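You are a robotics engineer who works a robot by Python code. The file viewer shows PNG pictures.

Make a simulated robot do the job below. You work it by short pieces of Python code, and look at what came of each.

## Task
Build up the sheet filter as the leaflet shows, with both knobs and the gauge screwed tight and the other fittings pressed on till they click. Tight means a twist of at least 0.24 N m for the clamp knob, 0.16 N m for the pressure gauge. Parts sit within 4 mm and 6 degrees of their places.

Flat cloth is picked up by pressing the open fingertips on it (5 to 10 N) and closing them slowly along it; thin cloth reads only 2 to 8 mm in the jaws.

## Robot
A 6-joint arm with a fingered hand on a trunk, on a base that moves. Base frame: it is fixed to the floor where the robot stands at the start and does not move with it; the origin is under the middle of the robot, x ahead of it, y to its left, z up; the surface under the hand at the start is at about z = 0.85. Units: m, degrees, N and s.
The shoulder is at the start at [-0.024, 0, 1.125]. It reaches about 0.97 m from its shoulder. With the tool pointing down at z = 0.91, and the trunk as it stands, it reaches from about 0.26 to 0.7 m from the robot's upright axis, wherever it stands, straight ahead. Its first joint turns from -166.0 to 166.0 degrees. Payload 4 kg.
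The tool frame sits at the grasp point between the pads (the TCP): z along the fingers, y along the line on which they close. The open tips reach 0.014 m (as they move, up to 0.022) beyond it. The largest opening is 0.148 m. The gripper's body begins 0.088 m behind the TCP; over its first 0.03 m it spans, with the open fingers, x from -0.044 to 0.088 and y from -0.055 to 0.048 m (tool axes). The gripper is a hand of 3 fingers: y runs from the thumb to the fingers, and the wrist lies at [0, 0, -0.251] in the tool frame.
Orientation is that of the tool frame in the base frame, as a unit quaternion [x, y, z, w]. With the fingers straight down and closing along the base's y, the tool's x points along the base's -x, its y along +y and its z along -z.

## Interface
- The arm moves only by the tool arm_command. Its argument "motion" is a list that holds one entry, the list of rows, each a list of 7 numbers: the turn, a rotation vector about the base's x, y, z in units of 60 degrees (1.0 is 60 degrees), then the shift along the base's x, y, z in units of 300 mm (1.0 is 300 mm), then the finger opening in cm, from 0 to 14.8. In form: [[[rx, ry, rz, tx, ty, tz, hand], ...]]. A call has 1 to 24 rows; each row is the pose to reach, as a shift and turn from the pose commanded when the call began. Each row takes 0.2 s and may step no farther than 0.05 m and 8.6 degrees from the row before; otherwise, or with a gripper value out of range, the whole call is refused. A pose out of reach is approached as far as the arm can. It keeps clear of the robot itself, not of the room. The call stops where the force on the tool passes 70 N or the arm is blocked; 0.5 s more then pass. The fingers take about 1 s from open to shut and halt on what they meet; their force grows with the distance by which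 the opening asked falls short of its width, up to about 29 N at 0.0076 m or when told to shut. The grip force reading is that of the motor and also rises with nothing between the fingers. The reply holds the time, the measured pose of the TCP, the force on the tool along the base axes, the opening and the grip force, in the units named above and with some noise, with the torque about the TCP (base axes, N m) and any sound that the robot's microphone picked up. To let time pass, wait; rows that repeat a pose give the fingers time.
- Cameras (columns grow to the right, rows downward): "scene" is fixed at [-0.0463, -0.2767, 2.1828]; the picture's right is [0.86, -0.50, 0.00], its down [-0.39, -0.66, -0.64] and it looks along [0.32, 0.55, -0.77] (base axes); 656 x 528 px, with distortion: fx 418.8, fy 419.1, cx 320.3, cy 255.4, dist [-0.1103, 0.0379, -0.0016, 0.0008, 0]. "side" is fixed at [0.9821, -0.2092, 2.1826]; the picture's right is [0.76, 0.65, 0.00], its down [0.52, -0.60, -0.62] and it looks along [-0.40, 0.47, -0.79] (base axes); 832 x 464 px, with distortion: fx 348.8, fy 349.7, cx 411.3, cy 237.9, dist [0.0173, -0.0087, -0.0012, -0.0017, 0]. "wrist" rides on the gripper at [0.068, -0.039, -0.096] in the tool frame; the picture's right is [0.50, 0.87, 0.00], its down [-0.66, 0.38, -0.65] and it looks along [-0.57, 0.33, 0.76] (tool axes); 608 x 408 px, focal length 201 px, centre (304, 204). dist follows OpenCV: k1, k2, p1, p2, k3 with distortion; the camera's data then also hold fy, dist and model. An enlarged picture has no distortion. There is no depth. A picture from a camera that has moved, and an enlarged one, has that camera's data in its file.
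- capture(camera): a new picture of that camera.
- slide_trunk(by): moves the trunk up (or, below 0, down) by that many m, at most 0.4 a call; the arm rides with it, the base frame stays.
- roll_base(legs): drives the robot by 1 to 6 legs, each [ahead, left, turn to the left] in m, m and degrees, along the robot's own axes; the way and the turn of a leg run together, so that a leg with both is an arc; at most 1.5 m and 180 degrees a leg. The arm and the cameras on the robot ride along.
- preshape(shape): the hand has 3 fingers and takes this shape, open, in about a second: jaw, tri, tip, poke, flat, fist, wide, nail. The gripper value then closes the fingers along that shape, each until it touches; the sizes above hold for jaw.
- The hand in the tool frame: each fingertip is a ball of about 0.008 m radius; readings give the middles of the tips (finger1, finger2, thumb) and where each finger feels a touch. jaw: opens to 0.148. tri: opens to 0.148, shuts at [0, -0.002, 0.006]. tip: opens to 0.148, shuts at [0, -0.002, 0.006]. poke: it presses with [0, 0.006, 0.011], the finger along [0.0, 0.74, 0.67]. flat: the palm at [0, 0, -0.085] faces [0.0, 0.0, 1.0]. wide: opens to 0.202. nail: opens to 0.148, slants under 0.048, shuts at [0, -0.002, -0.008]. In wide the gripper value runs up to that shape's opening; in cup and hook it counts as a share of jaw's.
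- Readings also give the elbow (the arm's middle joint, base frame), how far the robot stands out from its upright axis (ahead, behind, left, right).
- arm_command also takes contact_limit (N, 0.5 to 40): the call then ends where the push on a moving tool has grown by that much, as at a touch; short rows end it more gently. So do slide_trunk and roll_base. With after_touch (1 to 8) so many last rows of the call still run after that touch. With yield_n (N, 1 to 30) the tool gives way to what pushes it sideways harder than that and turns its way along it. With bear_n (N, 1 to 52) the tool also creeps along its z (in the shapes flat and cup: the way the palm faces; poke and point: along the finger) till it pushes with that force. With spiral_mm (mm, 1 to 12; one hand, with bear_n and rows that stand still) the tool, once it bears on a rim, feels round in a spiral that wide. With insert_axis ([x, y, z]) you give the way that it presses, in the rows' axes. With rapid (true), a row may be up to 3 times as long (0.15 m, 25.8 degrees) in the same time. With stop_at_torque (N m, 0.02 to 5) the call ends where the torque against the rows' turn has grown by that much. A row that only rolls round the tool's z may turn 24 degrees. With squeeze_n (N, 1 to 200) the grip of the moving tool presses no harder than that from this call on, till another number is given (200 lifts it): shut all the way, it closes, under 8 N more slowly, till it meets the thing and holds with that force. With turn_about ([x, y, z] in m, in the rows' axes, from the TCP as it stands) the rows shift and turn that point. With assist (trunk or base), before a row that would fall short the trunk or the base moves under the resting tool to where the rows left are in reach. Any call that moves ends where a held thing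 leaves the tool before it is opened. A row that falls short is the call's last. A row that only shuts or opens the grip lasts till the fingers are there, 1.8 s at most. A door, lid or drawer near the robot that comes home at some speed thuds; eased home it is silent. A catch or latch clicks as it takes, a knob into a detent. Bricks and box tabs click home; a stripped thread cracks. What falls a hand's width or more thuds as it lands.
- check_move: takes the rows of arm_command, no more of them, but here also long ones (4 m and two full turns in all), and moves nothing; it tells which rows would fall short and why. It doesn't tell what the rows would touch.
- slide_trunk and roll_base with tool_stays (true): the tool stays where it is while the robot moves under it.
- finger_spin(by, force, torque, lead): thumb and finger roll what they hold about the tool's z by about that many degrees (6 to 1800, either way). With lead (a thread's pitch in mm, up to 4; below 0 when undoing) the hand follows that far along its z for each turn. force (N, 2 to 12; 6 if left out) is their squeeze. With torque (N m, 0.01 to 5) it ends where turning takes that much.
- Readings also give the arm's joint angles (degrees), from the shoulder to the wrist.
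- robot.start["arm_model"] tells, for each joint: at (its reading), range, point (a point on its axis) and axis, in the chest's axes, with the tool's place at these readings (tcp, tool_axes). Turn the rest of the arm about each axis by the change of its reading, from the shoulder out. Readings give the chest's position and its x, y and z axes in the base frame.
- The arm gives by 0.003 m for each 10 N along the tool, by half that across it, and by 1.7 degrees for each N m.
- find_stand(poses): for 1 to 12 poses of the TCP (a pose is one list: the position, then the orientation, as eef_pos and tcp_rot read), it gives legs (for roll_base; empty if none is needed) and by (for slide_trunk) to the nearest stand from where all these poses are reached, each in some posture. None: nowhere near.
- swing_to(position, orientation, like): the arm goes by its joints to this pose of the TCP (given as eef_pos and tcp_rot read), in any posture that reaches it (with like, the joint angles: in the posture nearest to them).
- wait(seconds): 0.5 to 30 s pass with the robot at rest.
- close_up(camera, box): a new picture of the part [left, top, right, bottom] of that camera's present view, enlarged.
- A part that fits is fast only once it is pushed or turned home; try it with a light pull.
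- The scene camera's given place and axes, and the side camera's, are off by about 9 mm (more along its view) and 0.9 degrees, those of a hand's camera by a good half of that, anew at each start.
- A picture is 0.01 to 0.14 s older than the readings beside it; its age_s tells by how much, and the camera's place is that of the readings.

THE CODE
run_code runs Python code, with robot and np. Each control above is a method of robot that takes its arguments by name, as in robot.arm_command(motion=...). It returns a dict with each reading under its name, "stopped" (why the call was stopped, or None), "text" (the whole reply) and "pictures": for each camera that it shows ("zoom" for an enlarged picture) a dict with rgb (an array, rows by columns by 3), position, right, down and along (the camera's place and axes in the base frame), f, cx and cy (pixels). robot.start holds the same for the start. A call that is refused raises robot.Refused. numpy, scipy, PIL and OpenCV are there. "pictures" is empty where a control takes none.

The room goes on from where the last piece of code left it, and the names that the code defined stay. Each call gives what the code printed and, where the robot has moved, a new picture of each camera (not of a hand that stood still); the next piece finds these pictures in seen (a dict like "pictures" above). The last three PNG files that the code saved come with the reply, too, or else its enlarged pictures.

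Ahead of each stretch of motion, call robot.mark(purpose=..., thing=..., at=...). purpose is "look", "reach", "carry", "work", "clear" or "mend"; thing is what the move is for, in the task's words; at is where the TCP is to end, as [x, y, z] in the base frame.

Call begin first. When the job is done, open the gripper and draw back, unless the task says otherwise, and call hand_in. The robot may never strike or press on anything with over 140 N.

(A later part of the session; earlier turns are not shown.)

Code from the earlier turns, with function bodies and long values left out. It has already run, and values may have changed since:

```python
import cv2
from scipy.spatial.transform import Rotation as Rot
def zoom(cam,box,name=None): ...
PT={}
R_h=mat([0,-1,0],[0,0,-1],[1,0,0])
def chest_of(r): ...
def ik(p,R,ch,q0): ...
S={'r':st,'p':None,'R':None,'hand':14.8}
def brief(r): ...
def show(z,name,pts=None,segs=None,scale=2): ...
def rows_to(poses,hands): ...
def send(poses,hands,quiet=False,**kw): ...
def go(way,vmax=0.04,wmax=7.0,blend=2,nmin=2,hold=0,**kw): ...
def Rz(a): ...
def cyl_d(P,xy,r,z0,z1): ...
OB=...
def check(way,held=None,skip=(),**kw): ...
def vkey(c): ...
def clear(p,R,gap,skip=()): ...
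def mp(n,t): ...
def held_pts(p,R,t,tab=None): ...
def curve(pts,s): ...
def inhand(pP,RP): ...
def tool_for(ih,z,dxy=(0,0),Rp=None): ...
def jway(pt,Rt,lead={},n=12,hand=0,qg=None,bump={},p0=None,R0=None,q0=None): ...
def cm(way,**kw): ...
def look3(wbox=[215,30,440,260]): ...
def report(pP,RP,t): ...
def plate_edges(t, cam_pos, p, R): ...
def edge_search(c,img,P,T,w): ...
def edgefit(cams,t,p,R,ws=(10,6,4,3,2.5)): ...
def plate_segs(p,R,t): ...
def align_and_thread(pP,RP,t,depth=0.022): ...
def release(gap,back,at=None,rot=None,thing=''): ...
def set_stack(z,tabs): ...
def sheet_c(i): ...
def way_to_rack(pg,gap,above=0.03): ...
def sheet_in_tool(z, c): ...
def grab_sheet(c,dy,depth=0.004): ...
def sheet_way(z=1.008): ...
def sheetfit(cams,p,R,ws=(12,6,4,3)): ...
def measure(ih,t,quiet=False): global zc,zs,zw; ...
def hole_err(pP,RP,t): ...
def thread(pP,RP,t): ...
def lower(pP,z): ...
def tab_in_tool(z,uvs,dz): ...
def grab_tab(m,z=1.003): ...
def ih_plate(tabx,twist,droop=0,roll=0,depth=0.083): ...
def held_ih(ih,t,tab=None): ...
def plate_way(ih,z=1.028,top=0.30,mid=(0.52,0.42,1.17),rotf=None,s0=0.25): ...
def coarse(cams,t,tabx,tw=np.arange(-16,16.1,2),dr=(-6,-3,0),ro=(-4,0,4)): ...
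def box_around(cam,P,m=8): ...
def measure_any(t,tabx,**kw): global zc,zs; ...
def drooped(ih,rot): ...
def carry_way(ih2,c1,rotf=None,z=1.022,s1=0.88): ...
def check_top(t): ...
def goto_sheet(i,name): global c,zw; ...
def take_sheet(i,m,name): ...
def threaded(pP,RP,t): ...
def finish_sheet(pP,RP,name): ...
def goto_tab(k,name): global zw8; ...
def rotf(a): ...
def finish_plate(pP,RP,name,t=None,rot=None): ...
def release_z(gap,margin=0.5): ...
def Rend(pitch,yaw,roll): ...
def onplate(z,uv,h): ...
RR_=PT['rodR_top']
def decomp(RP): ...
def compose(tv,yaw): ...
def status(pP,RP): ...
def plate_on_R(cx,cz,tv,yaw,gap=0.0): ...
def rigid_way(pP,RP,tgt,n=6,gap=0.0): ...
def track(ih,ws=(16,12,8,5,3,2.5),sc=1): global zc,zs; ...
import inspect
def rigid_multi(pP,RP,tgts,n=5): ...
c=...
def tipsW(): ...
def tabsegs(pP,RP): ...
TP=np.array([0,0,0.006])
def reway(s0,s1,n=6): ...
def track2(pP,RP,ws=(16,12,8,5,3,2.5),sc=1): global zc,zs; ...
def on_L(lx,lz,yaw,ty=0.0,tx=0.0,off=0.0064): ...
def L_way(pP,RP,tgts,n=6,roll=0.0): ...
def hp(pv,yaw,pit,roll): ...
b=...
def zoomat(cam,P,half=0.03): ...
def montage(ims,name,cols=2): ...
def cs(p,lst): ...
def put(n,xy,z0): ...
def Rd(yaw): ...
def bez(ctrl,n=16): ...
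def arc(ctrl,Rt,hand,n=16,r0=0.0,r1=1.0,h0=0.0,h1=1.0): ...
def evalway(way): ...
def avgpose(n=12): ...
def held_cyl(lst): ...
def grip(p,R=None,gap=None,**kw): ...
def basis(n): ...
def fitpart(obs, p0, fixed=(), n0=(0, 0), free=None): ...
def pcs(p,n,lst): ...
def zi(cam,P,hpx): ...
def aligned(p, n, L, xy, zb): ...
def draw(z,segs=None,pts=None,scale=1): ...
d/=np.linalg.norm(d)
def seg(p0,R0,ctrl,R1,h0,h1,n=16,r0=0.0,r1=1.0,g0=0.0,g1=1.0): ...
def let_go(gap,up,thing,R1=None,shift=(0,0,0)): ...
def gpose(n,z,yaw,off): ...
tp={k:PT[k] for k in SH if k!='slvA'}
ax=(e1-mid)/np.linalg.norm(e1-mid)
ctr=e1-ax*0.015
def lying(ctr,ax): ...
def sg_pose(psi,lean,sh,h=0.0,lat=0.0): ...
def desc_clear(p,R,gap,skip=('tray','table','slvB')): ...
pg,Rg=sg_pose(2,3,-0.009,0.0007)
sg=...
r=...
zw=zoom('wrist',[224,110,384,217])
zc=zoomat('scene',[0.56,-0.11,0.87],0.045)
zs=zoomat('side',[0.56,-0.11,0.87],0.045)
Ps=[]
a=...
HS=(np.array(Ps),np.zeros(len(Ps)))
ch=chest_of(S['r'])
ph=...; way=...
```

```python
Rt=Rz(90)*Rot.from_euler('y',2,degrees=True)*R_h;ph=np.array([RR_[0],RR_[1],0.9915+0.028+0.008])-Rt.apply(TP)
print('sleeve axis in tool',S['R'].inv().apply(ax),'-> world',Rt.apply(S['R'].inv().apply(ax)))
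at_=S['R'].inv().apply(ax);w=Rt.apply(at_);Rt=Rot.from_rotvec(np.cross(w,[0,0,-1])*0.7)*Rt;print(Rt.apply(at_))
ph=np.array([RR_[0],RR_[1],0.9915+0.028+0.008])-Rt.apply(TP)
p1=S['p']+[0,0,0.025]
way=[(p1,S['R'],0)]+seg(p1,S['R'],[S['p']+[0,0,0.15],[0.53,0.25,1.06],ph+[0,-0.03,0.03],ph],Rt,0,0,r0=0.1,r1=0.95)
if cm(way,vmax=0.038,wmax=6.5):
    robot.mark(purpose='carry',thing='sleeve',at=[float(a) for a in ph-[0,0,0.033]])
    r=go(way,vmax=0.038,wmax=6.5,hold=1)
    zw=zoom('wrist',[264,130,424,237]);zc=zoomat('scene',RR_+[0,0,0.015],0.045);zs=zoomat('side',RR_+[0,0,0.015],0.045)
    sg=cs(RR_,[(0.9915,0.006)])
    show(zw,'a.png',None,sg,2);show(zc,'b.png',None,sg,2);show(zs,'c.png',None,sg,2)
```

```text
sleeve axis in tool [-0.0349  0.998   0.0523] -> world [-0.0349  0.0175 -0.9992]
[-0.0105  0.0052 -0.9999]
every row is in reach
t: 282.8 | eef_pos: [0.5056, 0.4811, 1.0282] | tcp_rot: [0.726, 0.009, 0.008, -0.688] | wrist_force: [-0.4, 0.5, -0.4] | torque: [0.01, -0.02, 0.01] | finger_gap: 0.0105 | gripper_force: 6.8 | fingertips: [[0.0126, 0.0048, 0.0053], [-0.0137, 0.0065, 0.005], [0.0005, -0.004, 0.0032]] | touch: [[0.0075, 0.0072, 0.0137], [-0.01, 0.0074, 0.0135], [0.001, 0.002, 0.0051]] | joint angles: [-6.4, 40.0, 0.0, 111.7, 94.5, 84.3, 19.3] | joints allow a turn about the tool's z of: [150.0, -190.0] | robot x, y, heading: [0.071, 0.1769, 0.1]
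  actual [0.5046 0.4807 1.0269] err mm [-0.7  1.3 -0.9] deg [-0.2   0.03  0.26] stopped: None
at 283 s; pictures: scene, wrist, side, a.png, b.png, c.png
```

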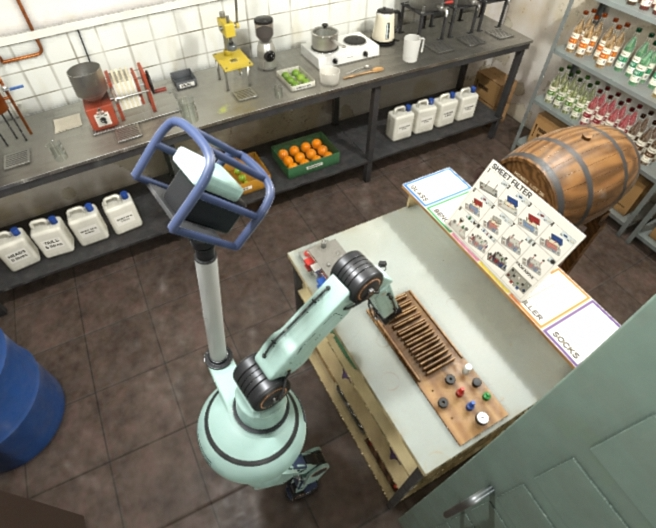

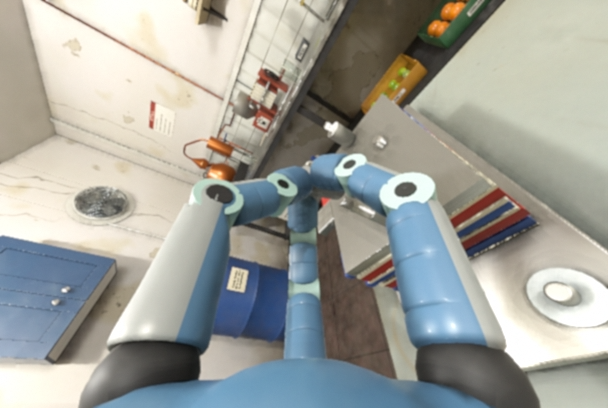

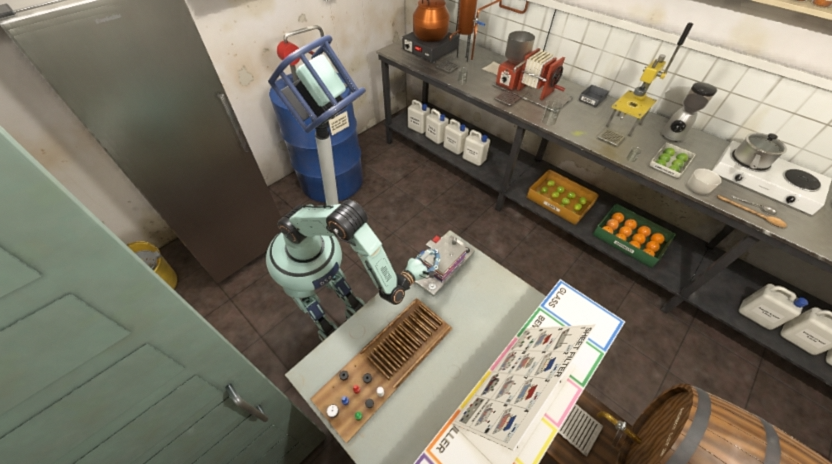

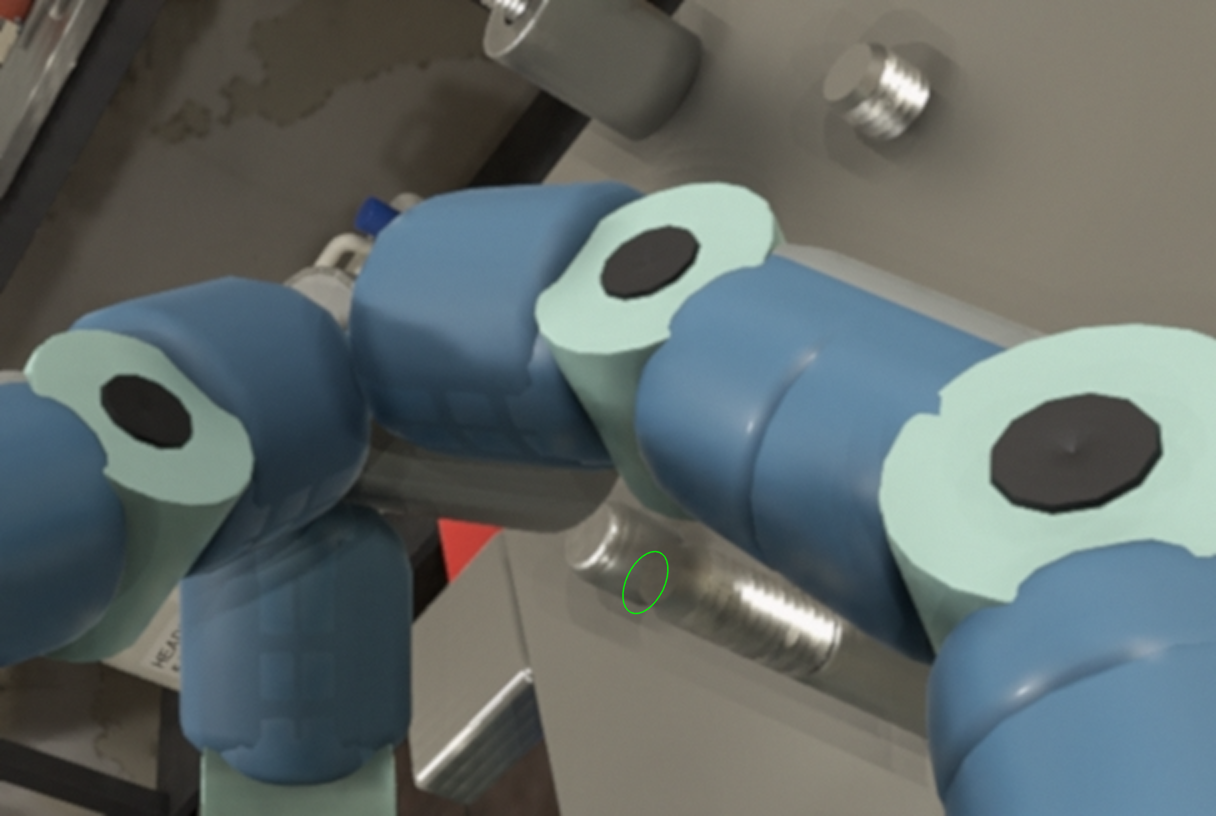

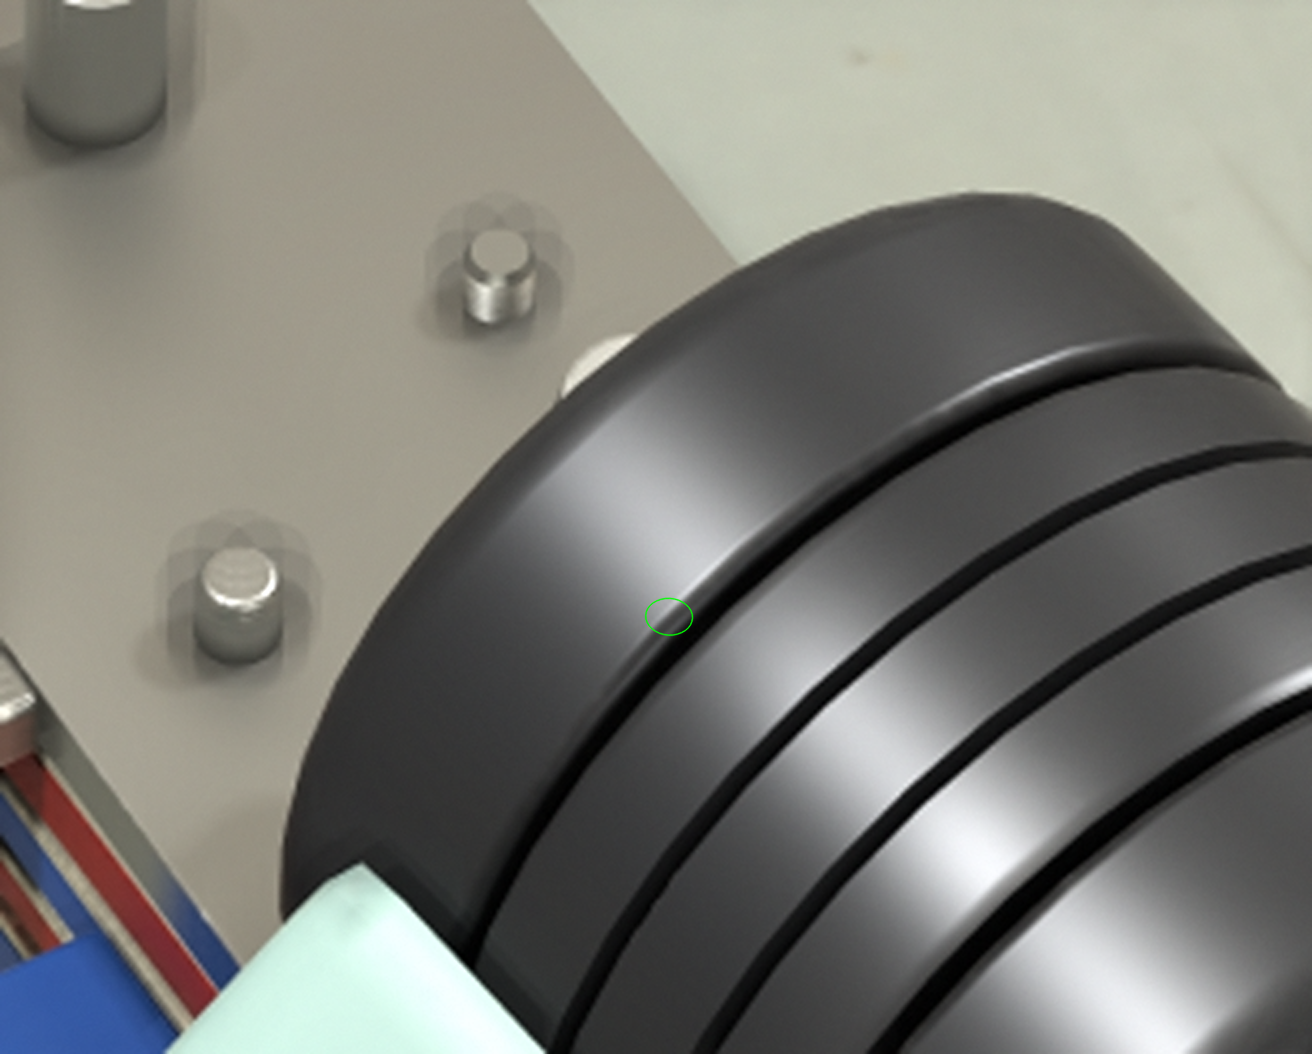

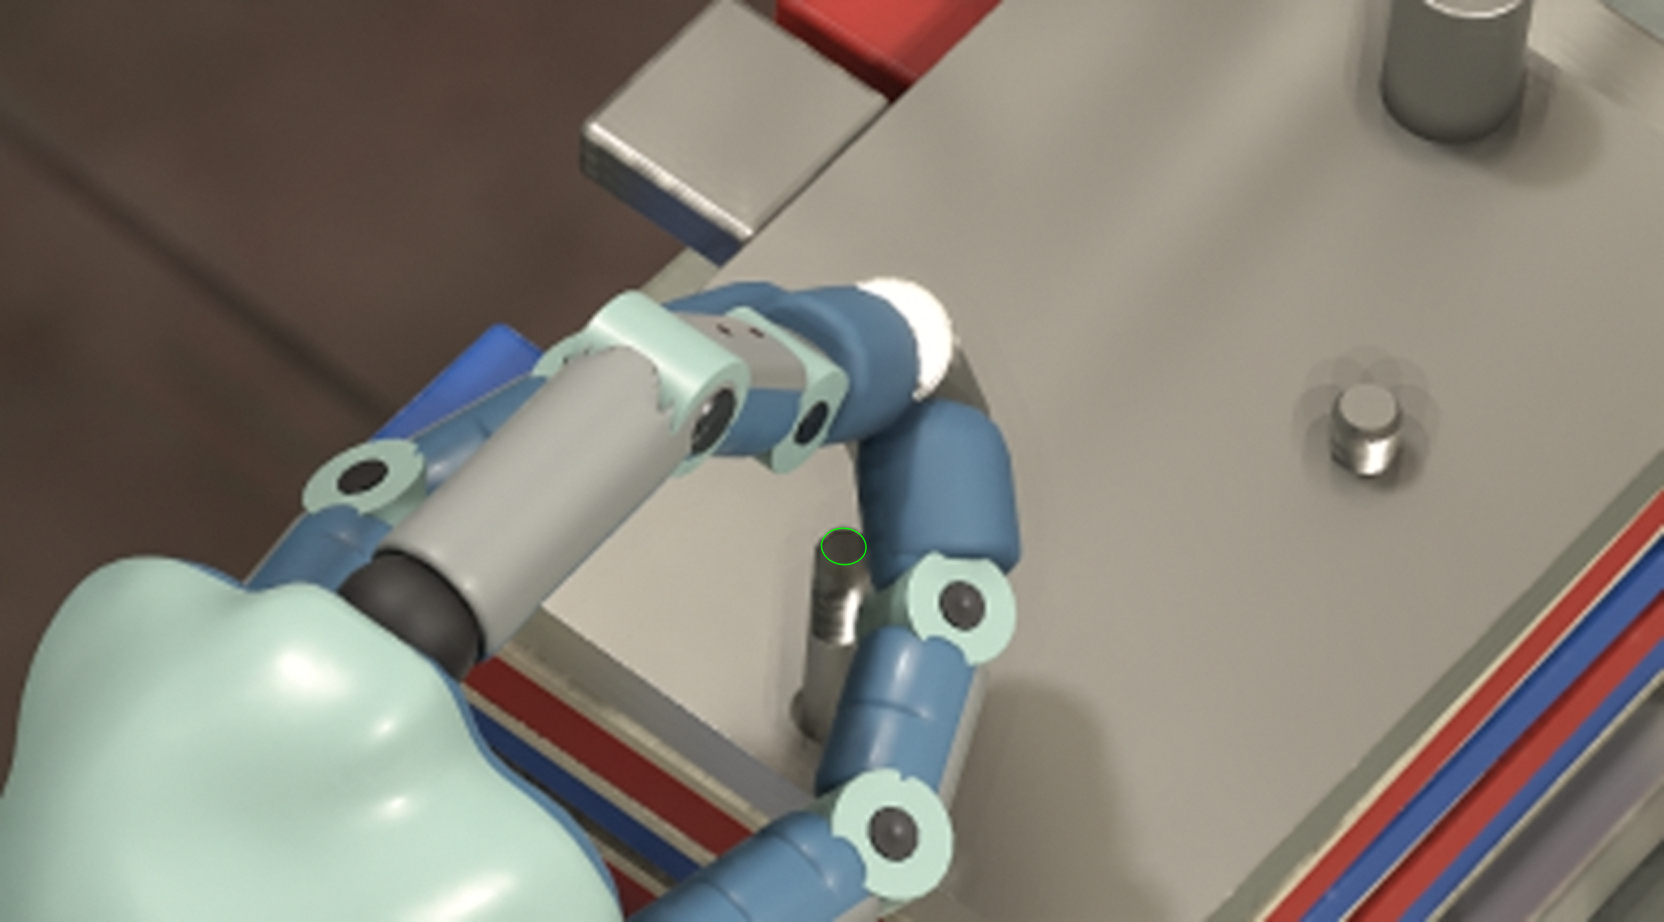

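```python
zw=zoom('wrist',[290,150,360,197]);zs=zoomat('side',RR_+[0,0.008,0.022],0.028);zc=zoomat('scene',RR_+[0,0.008,0.03],0.035)
def gam(z,g=0.65): return dict(z,rgb=(255*(z['rgb']/255.)**g).astype(np.uint8))
show(gam(zw),'a.png',None,None,2);show(zc,'b.png',None,None,2);show(gam(zs,0.85),'c.png',None,None,2)
```

```text
at 283 s; pictures: a.png, b.png, c.png
```

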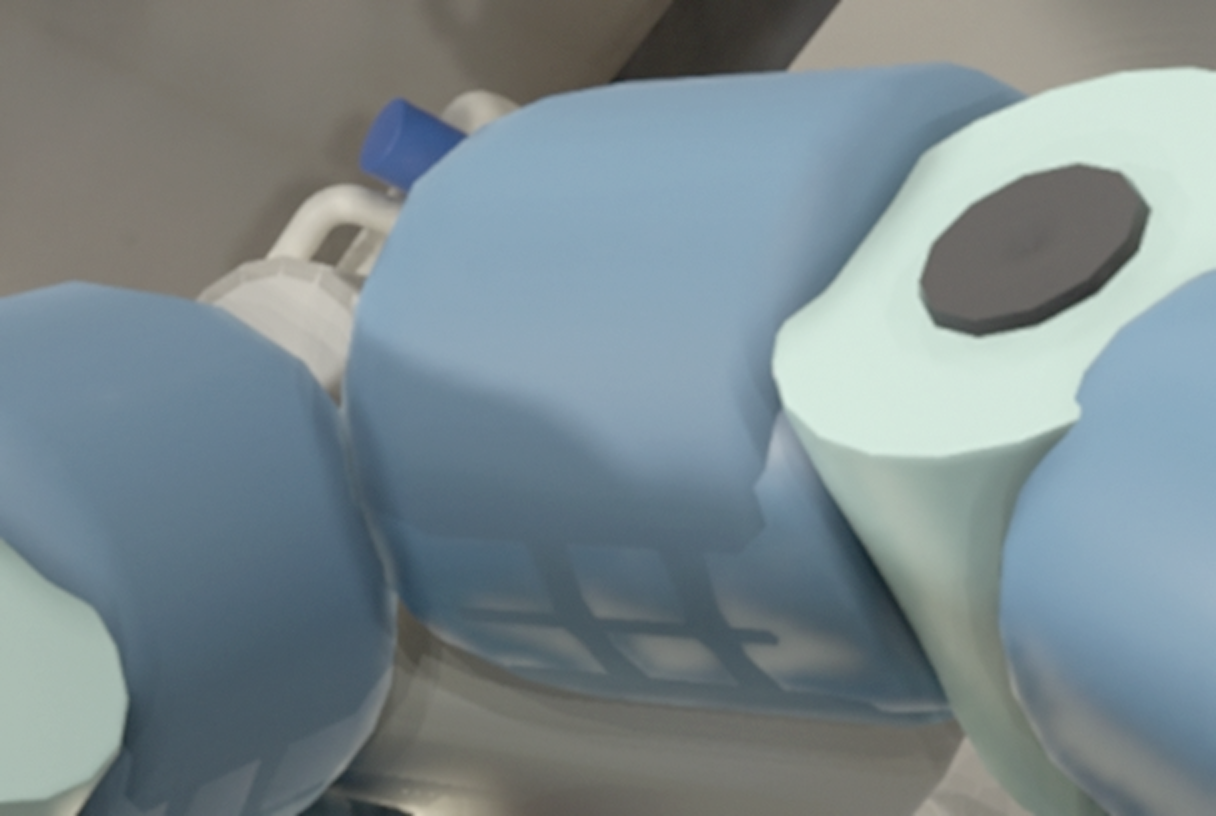

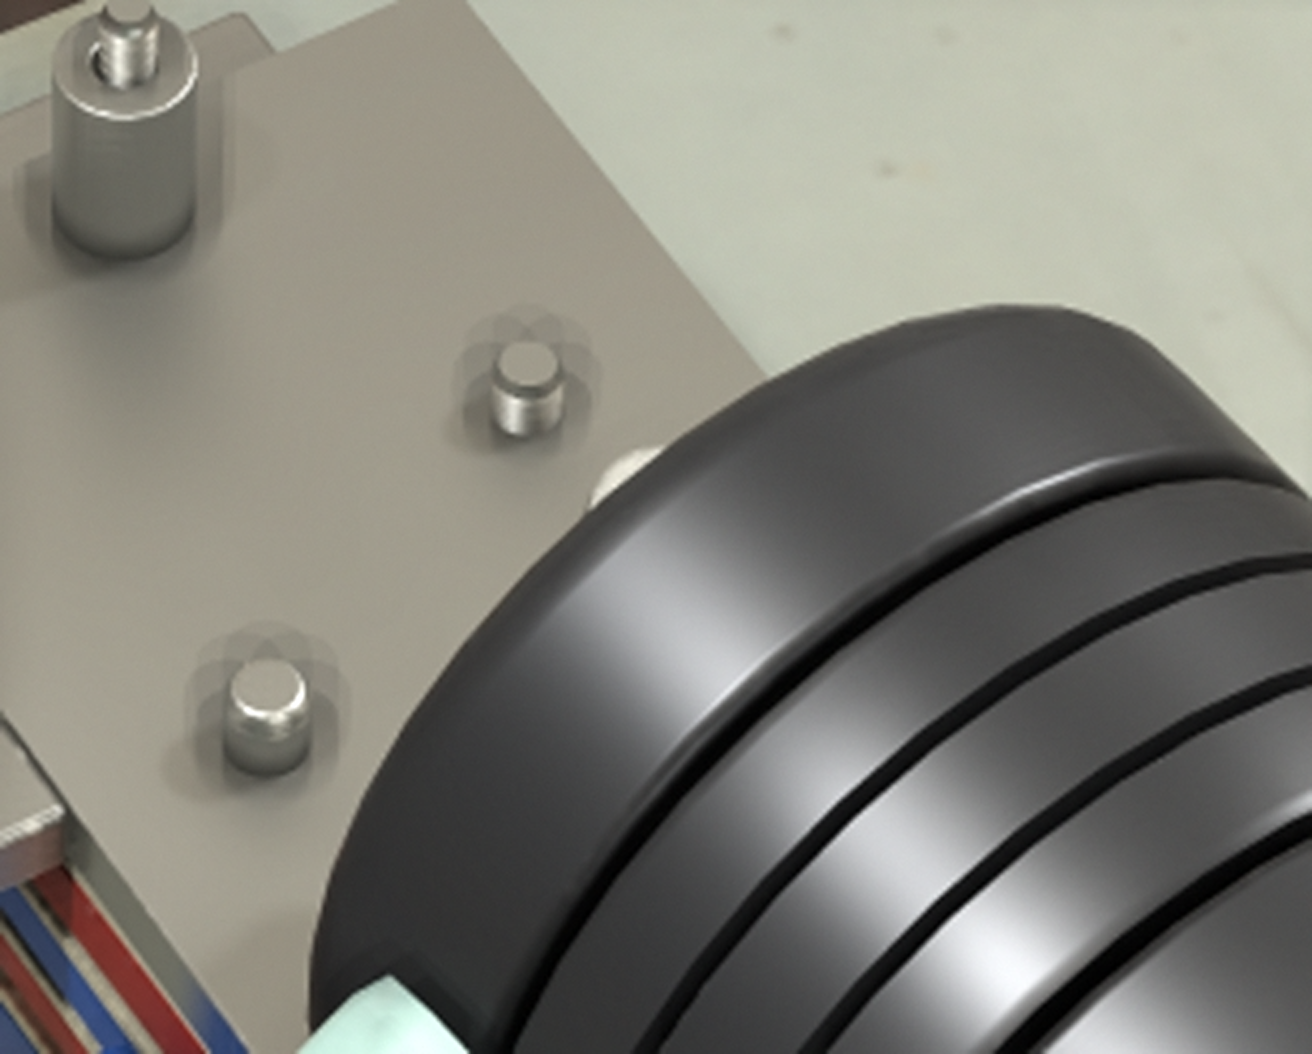

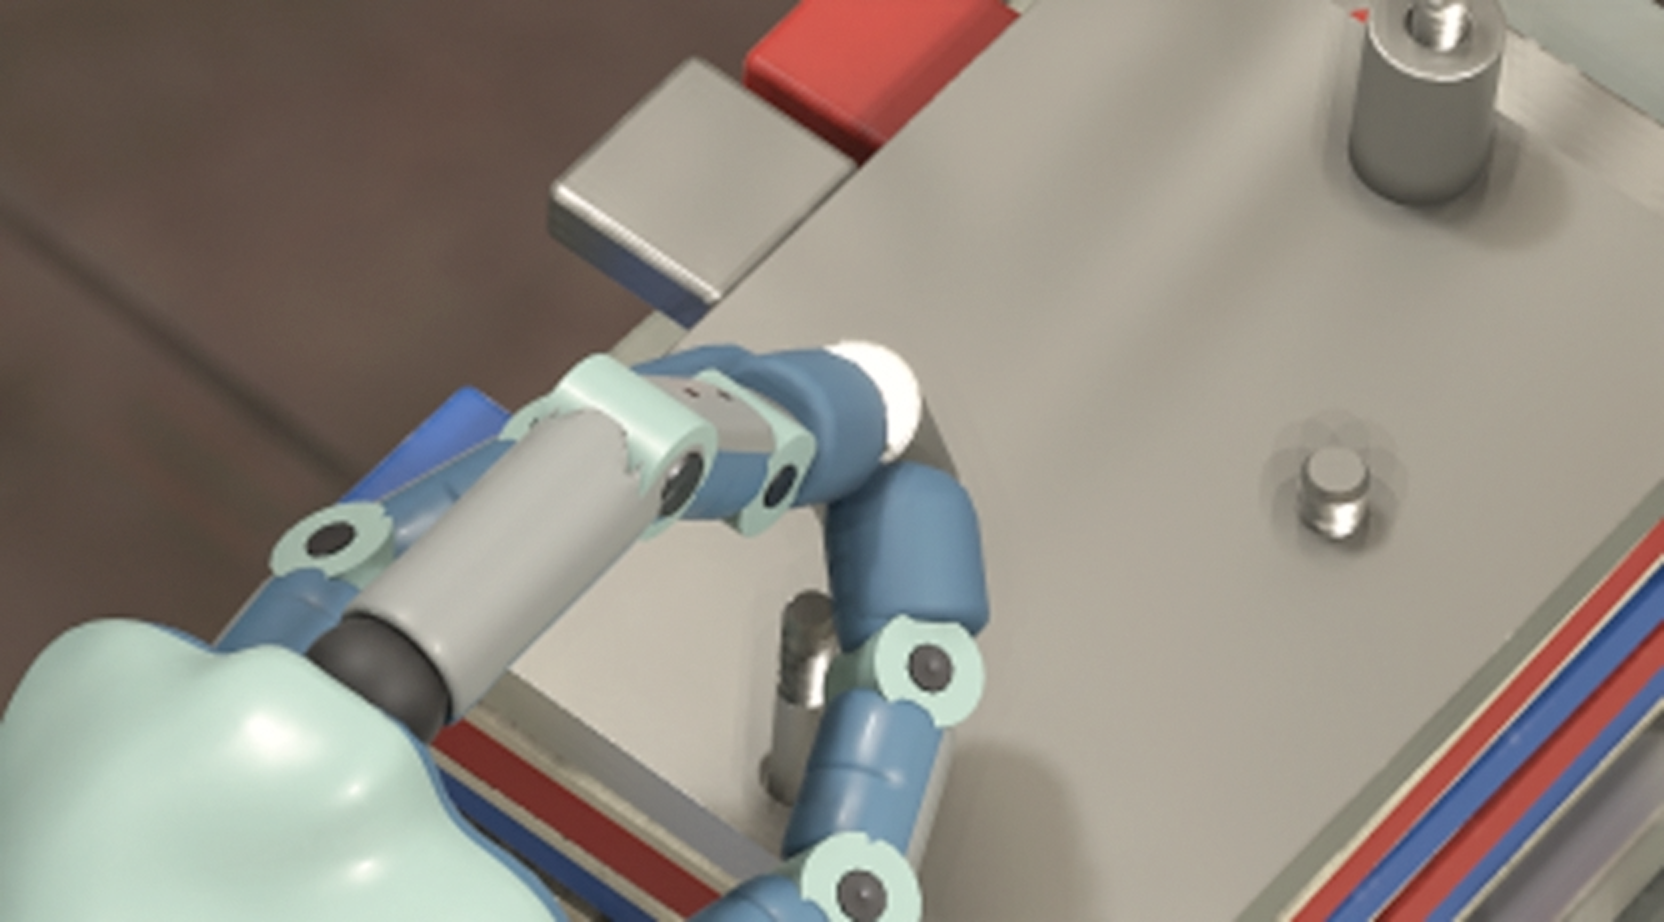

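```python
zw1=zoom('wrist',[264,130,424,237])
obs=[(zw1,'sil',0.015,0.010,[(355,497),(400,510),(440,519),(500,527),(545,530)]),
     (zw1,'circ',0.0297,0.010,[(575,525),(597,508),(613,487)]),
     (zw,'circ',0.0003,0.010,[(200,297),(235,268),(280,257),(320,262)]),
     (zw,'circ',0.0297,0.010,[(965,738),(940,780),(915,812)]),
     (zc,'circ',0,0.010,[(590,497),(602,474),(625,455),(660,445)]),
     (zs,'circ',0,0.010,[(830,346),(858,341),(890,350),(912,375),(920,405),(912,435),(890,460)]),
     (zs,'sil',0.012,0.010,[(935,425),(955,468),(815,510),(825,530)])]
fx=[(zw1,'sil',[*RR_[:2],0.975],0.004,[(700,632),(800,675),(900,722),(760,577),(840,622)]),(zw1,'pt',PT['gauge_stud'],0,[(847,71)])]
_ft=fitpart
src=inspect.getsource(fitpart).replace('x[3:5]/0.15','x[3:5]/1.0');exec(src)
p,n,sl=fitpart(obs,np.array([0.505,0.488,1.026]),fx,n0=(0,-0.35))
print('bottom',p-n*0.03,RR_)
sg=pcs(p,n,[(0,0.01),(0,0.0045),(0.03,0.01),(0.03,0.0045)])+cs(RR_,[(0.9915,0.006)])
show(zw1,'a.png',None,[s_-sl for s_ in sg],2);montage([draw(zc,sg),draw(zs,sg)],'b.png')
print('in tool',S['R'].inv().apply(p-S['p'])*1e3,S['R'].inv().apply(n))
```

```text
top [0.5031 0.4925 1.0275] lean deg (toward x,y) [ -4.4 -17.3] slack [-1.  -1.   0.8] sd [0.14 0.21 0.29] [0.6 0.6]
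  res [3.5, 0.4, 0.8, 0.7, 0.4, 0.5, 1.9, 3.7, 0.4]
bottom [0.5054 0.5015 0.999 ] [0.5053 0.4854 0.9916]
in tool [-2.1446 -0.4317 13.0595] [-0.0533 -0.9364 -0.3469]
at 283 s; pictures: a.png, b.png
```

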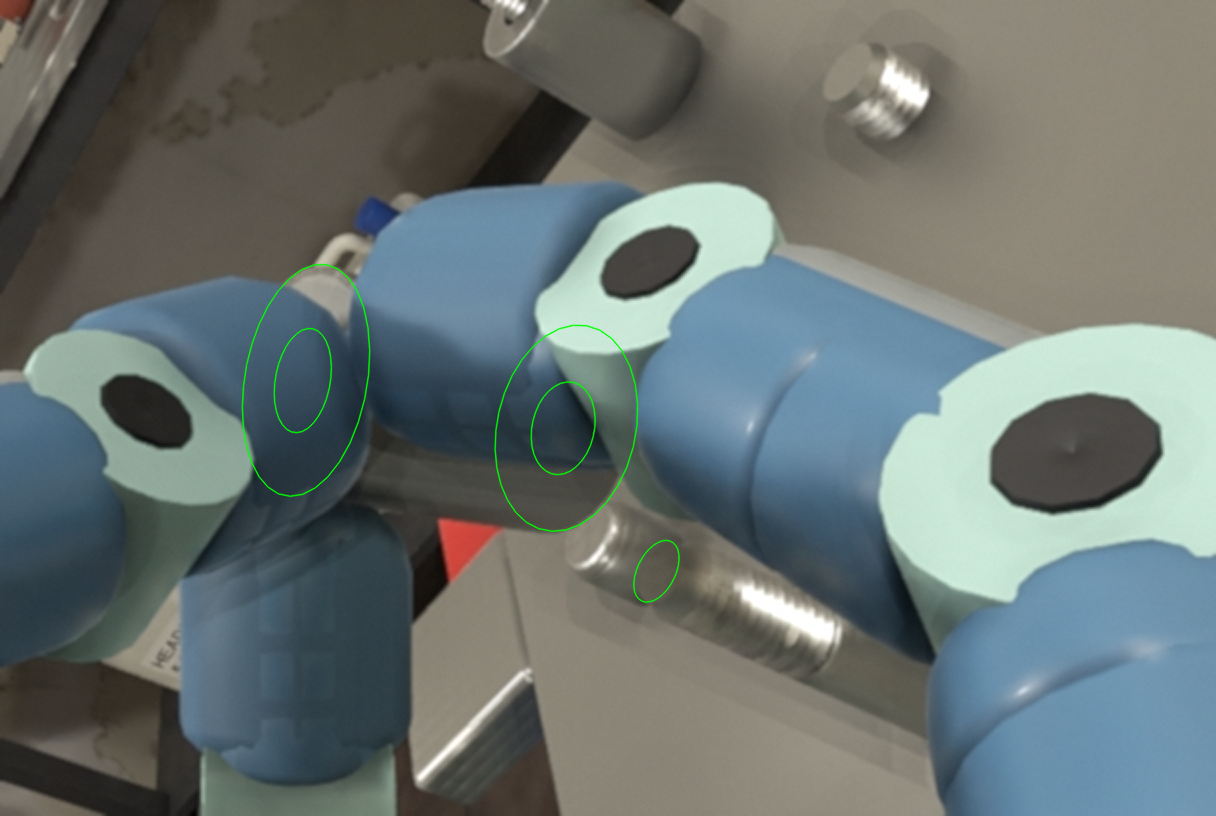

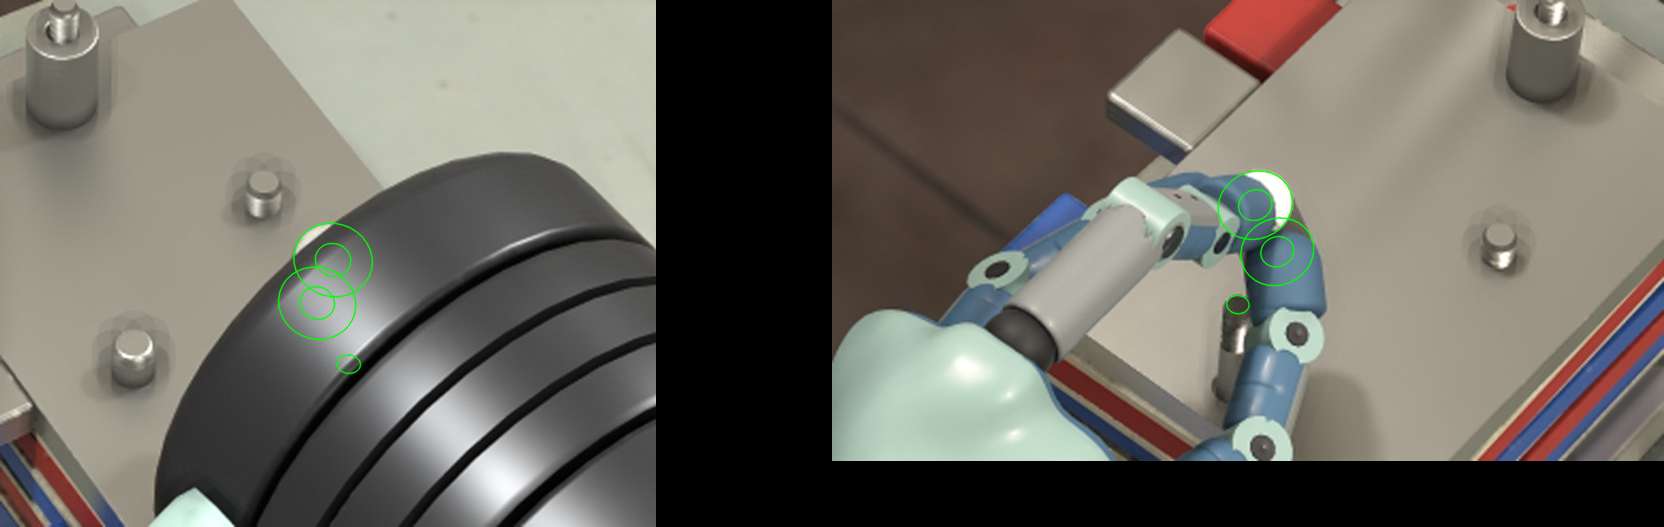

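```python
a=r['pictures']['wrist'];print({k:v for k,v in a.items() if k!='rgb'})
caps=[robot.capture(camera='wrist') for _ in range(3)]
for c in caps: print({k:v for k,v in c.items() if k not in('pictures','text')},c['text'][:200],c['pictures']['wrist'].get('age_s'))
b=caps[0]['pictures']['wrist'];c=seen['wrist'];print(c.get('age_s'))
crop=lambda im:cv2.resize(im[150:215,290:370],None,fx=8,fy=8,interpolation=cv2.INTER_CUBIC)
d=np.clip(128+4*(b['rgb'].astype(int)-a['rgb'].astype(int)),0,255).astype(np.uint8)
montage([crop(a['rgb']),crop(b['rgb']),crop(d)],'a.png')
for im in (a,c,b): 
    g=im['rgb'].astype(float)[192:204,323:331].mean(1);print((g[:,0]-g[:,1]).round(0))
```

```text
Traceback (most recent call last):
  File "code147", line 1, in <module>
    a=r['pictures']['wrist'];print({k:v for k,v in a.items() if k!='rgb'})
      ~~~~~~~~~~~~~^^^^^^^^^
KeyError: 'wrist'
at 283 s; pictures: none, as the robot has not moved
```

```python
caps=[robot.capture(camera='wrist') for _ in range(3)]
for c in caps: print({k:v for k,v in c.items() if k not in('pictures','text')},c['text'][:200],c['pictures']['wrist'].get('age_s'))
b=caps[0]['pictures']['wrist'];c=seen['wrist'];print(c.get('age_s'),r['t'])
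crop=lambda im:cv2.resize(im[150:215,290:370],None,fx=8,fy=8,interpolation=cv2.INTER_CUBIC)
d=np.clip(128+4*(b['rgb'].astype(int)-c['rgb'].astype(int)),0,255).astype(np.uint8)
montage([crop(c['rgb']),crop(b['rgb']),crop(d)],'a.png')
```

```text
{'stopped': None, 'taken': ''} taken 0.031
{'stopped': None, 'taken': ''} taken 0.031
{'stopped': None, 'taken': ''} taken 0.031
0.031 282.8
at 283 s; pictures: a.png
```

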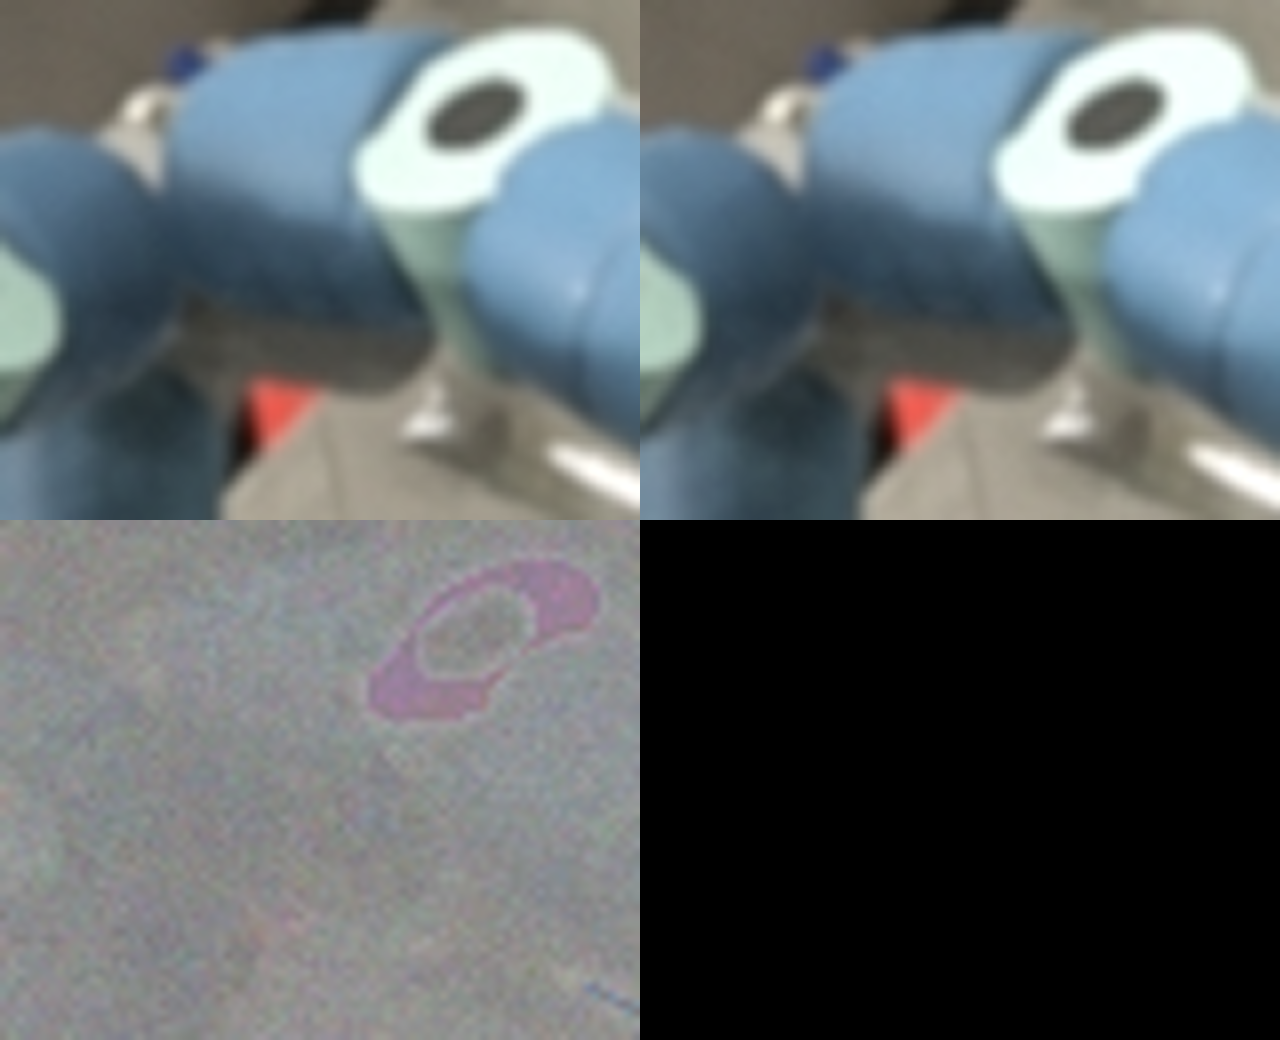

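```python
def aligned(p,n,L,xy,zb,s=1.0):
    b=p-n*L;ax_=np.cross(n,[0,0,1]);an=np.arcsin(np.linalg.norm(ax_));dR=Rot.from_rotvec(ax_/np.linalg.norm(ax_)*an*s)
    return b+(np.array([xy[0],xy[1],zb])-b)*s+dR.apply(S['p']-b),dR*S['R']
xyR=np.array([0.5054,0.4855])
poses=[aligned(p,n,0.03,xyR,0.9942,s) for s in (0.22,0.55,0.85,1.0)]
ihs=(S['R'].inv().apply(p-S['p']),S['R'].inv().apply(n))
print(poses[-1][0],clear(*poses[-1],1.0),robot.check_move(motion=[rows_to(poses,[0]*4)])['text'][:60])
robot.mark(purpose='carry',thing='sleeve',at=[float(a) for a in poses[-1][0]-[0,0,0.022]])
r=send(poses,[0]*4,squeeze_n=4.5)
zw1=zoom('wrist',[264,130,424,237]);zc=zoomat('scene',RR_+[0,0,0.015],0.03);zs=zoomat('side',RR_+[0,0,0.015],0.03)
p2=S['p']+S['R'].apply(ihs[0]);n2=S['R'].apply(ihs[1])
sg=pcs(p2,n2,[(0,0.01),(0.03,0.01)])+cs(RR_,[(0.9915,0.006)])
show(gam(zw1,0.8),'a.png',None,sg,2);show(zc,'b.png',None,sg,2);show(zs,'c.png',None,sg,2)
```

```text
[0.5077 0.4731 1.0282] [(21.9, 'rodR'), (58.0, 'stack'), (76.1, 'green_stud')] every row is in reach
fingertips at the last pose, as now be
t: 284.1 | eef_pos: [0.5076, 0.4738, 1.0284] | tcp_rot: [0.821, -0.019, -0.02, -0.57] | wrist_force: [-0.4, -0.6, -0.8] | torque: [-0.01, 0.02, -0.02] | finger_gap: 0.011 | gripper_force: 4.5 | fingertips: [[0.0126, 0.0048, 0.0053], [-0.0137, 0.0065, 0.005], [0.0005, -0.0041, 0.0029]] | touch: [[0.0086, 0.0072, 0.0135], [-0.0095, 0.0089, 0.0127], [0.0018, 0.0017, 0.0048]] | joint angles: [-7.6, 30.5, 0.0, 112.1, 84.8, 68.1, 35.3] | joints allow a turn about the tool's z of: [130.0, -200.0] | robot x, y, heading: [0.071, 0.1769, 0.1]
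  actual [0.507  0.4735 1.0287] err mm [-0.7  0.4  0.5] deg [-0.2   0.05 -0.25] stopped: None
at 284 s; pictures: scene, wrist, side, a.png, b.png, c.png
```

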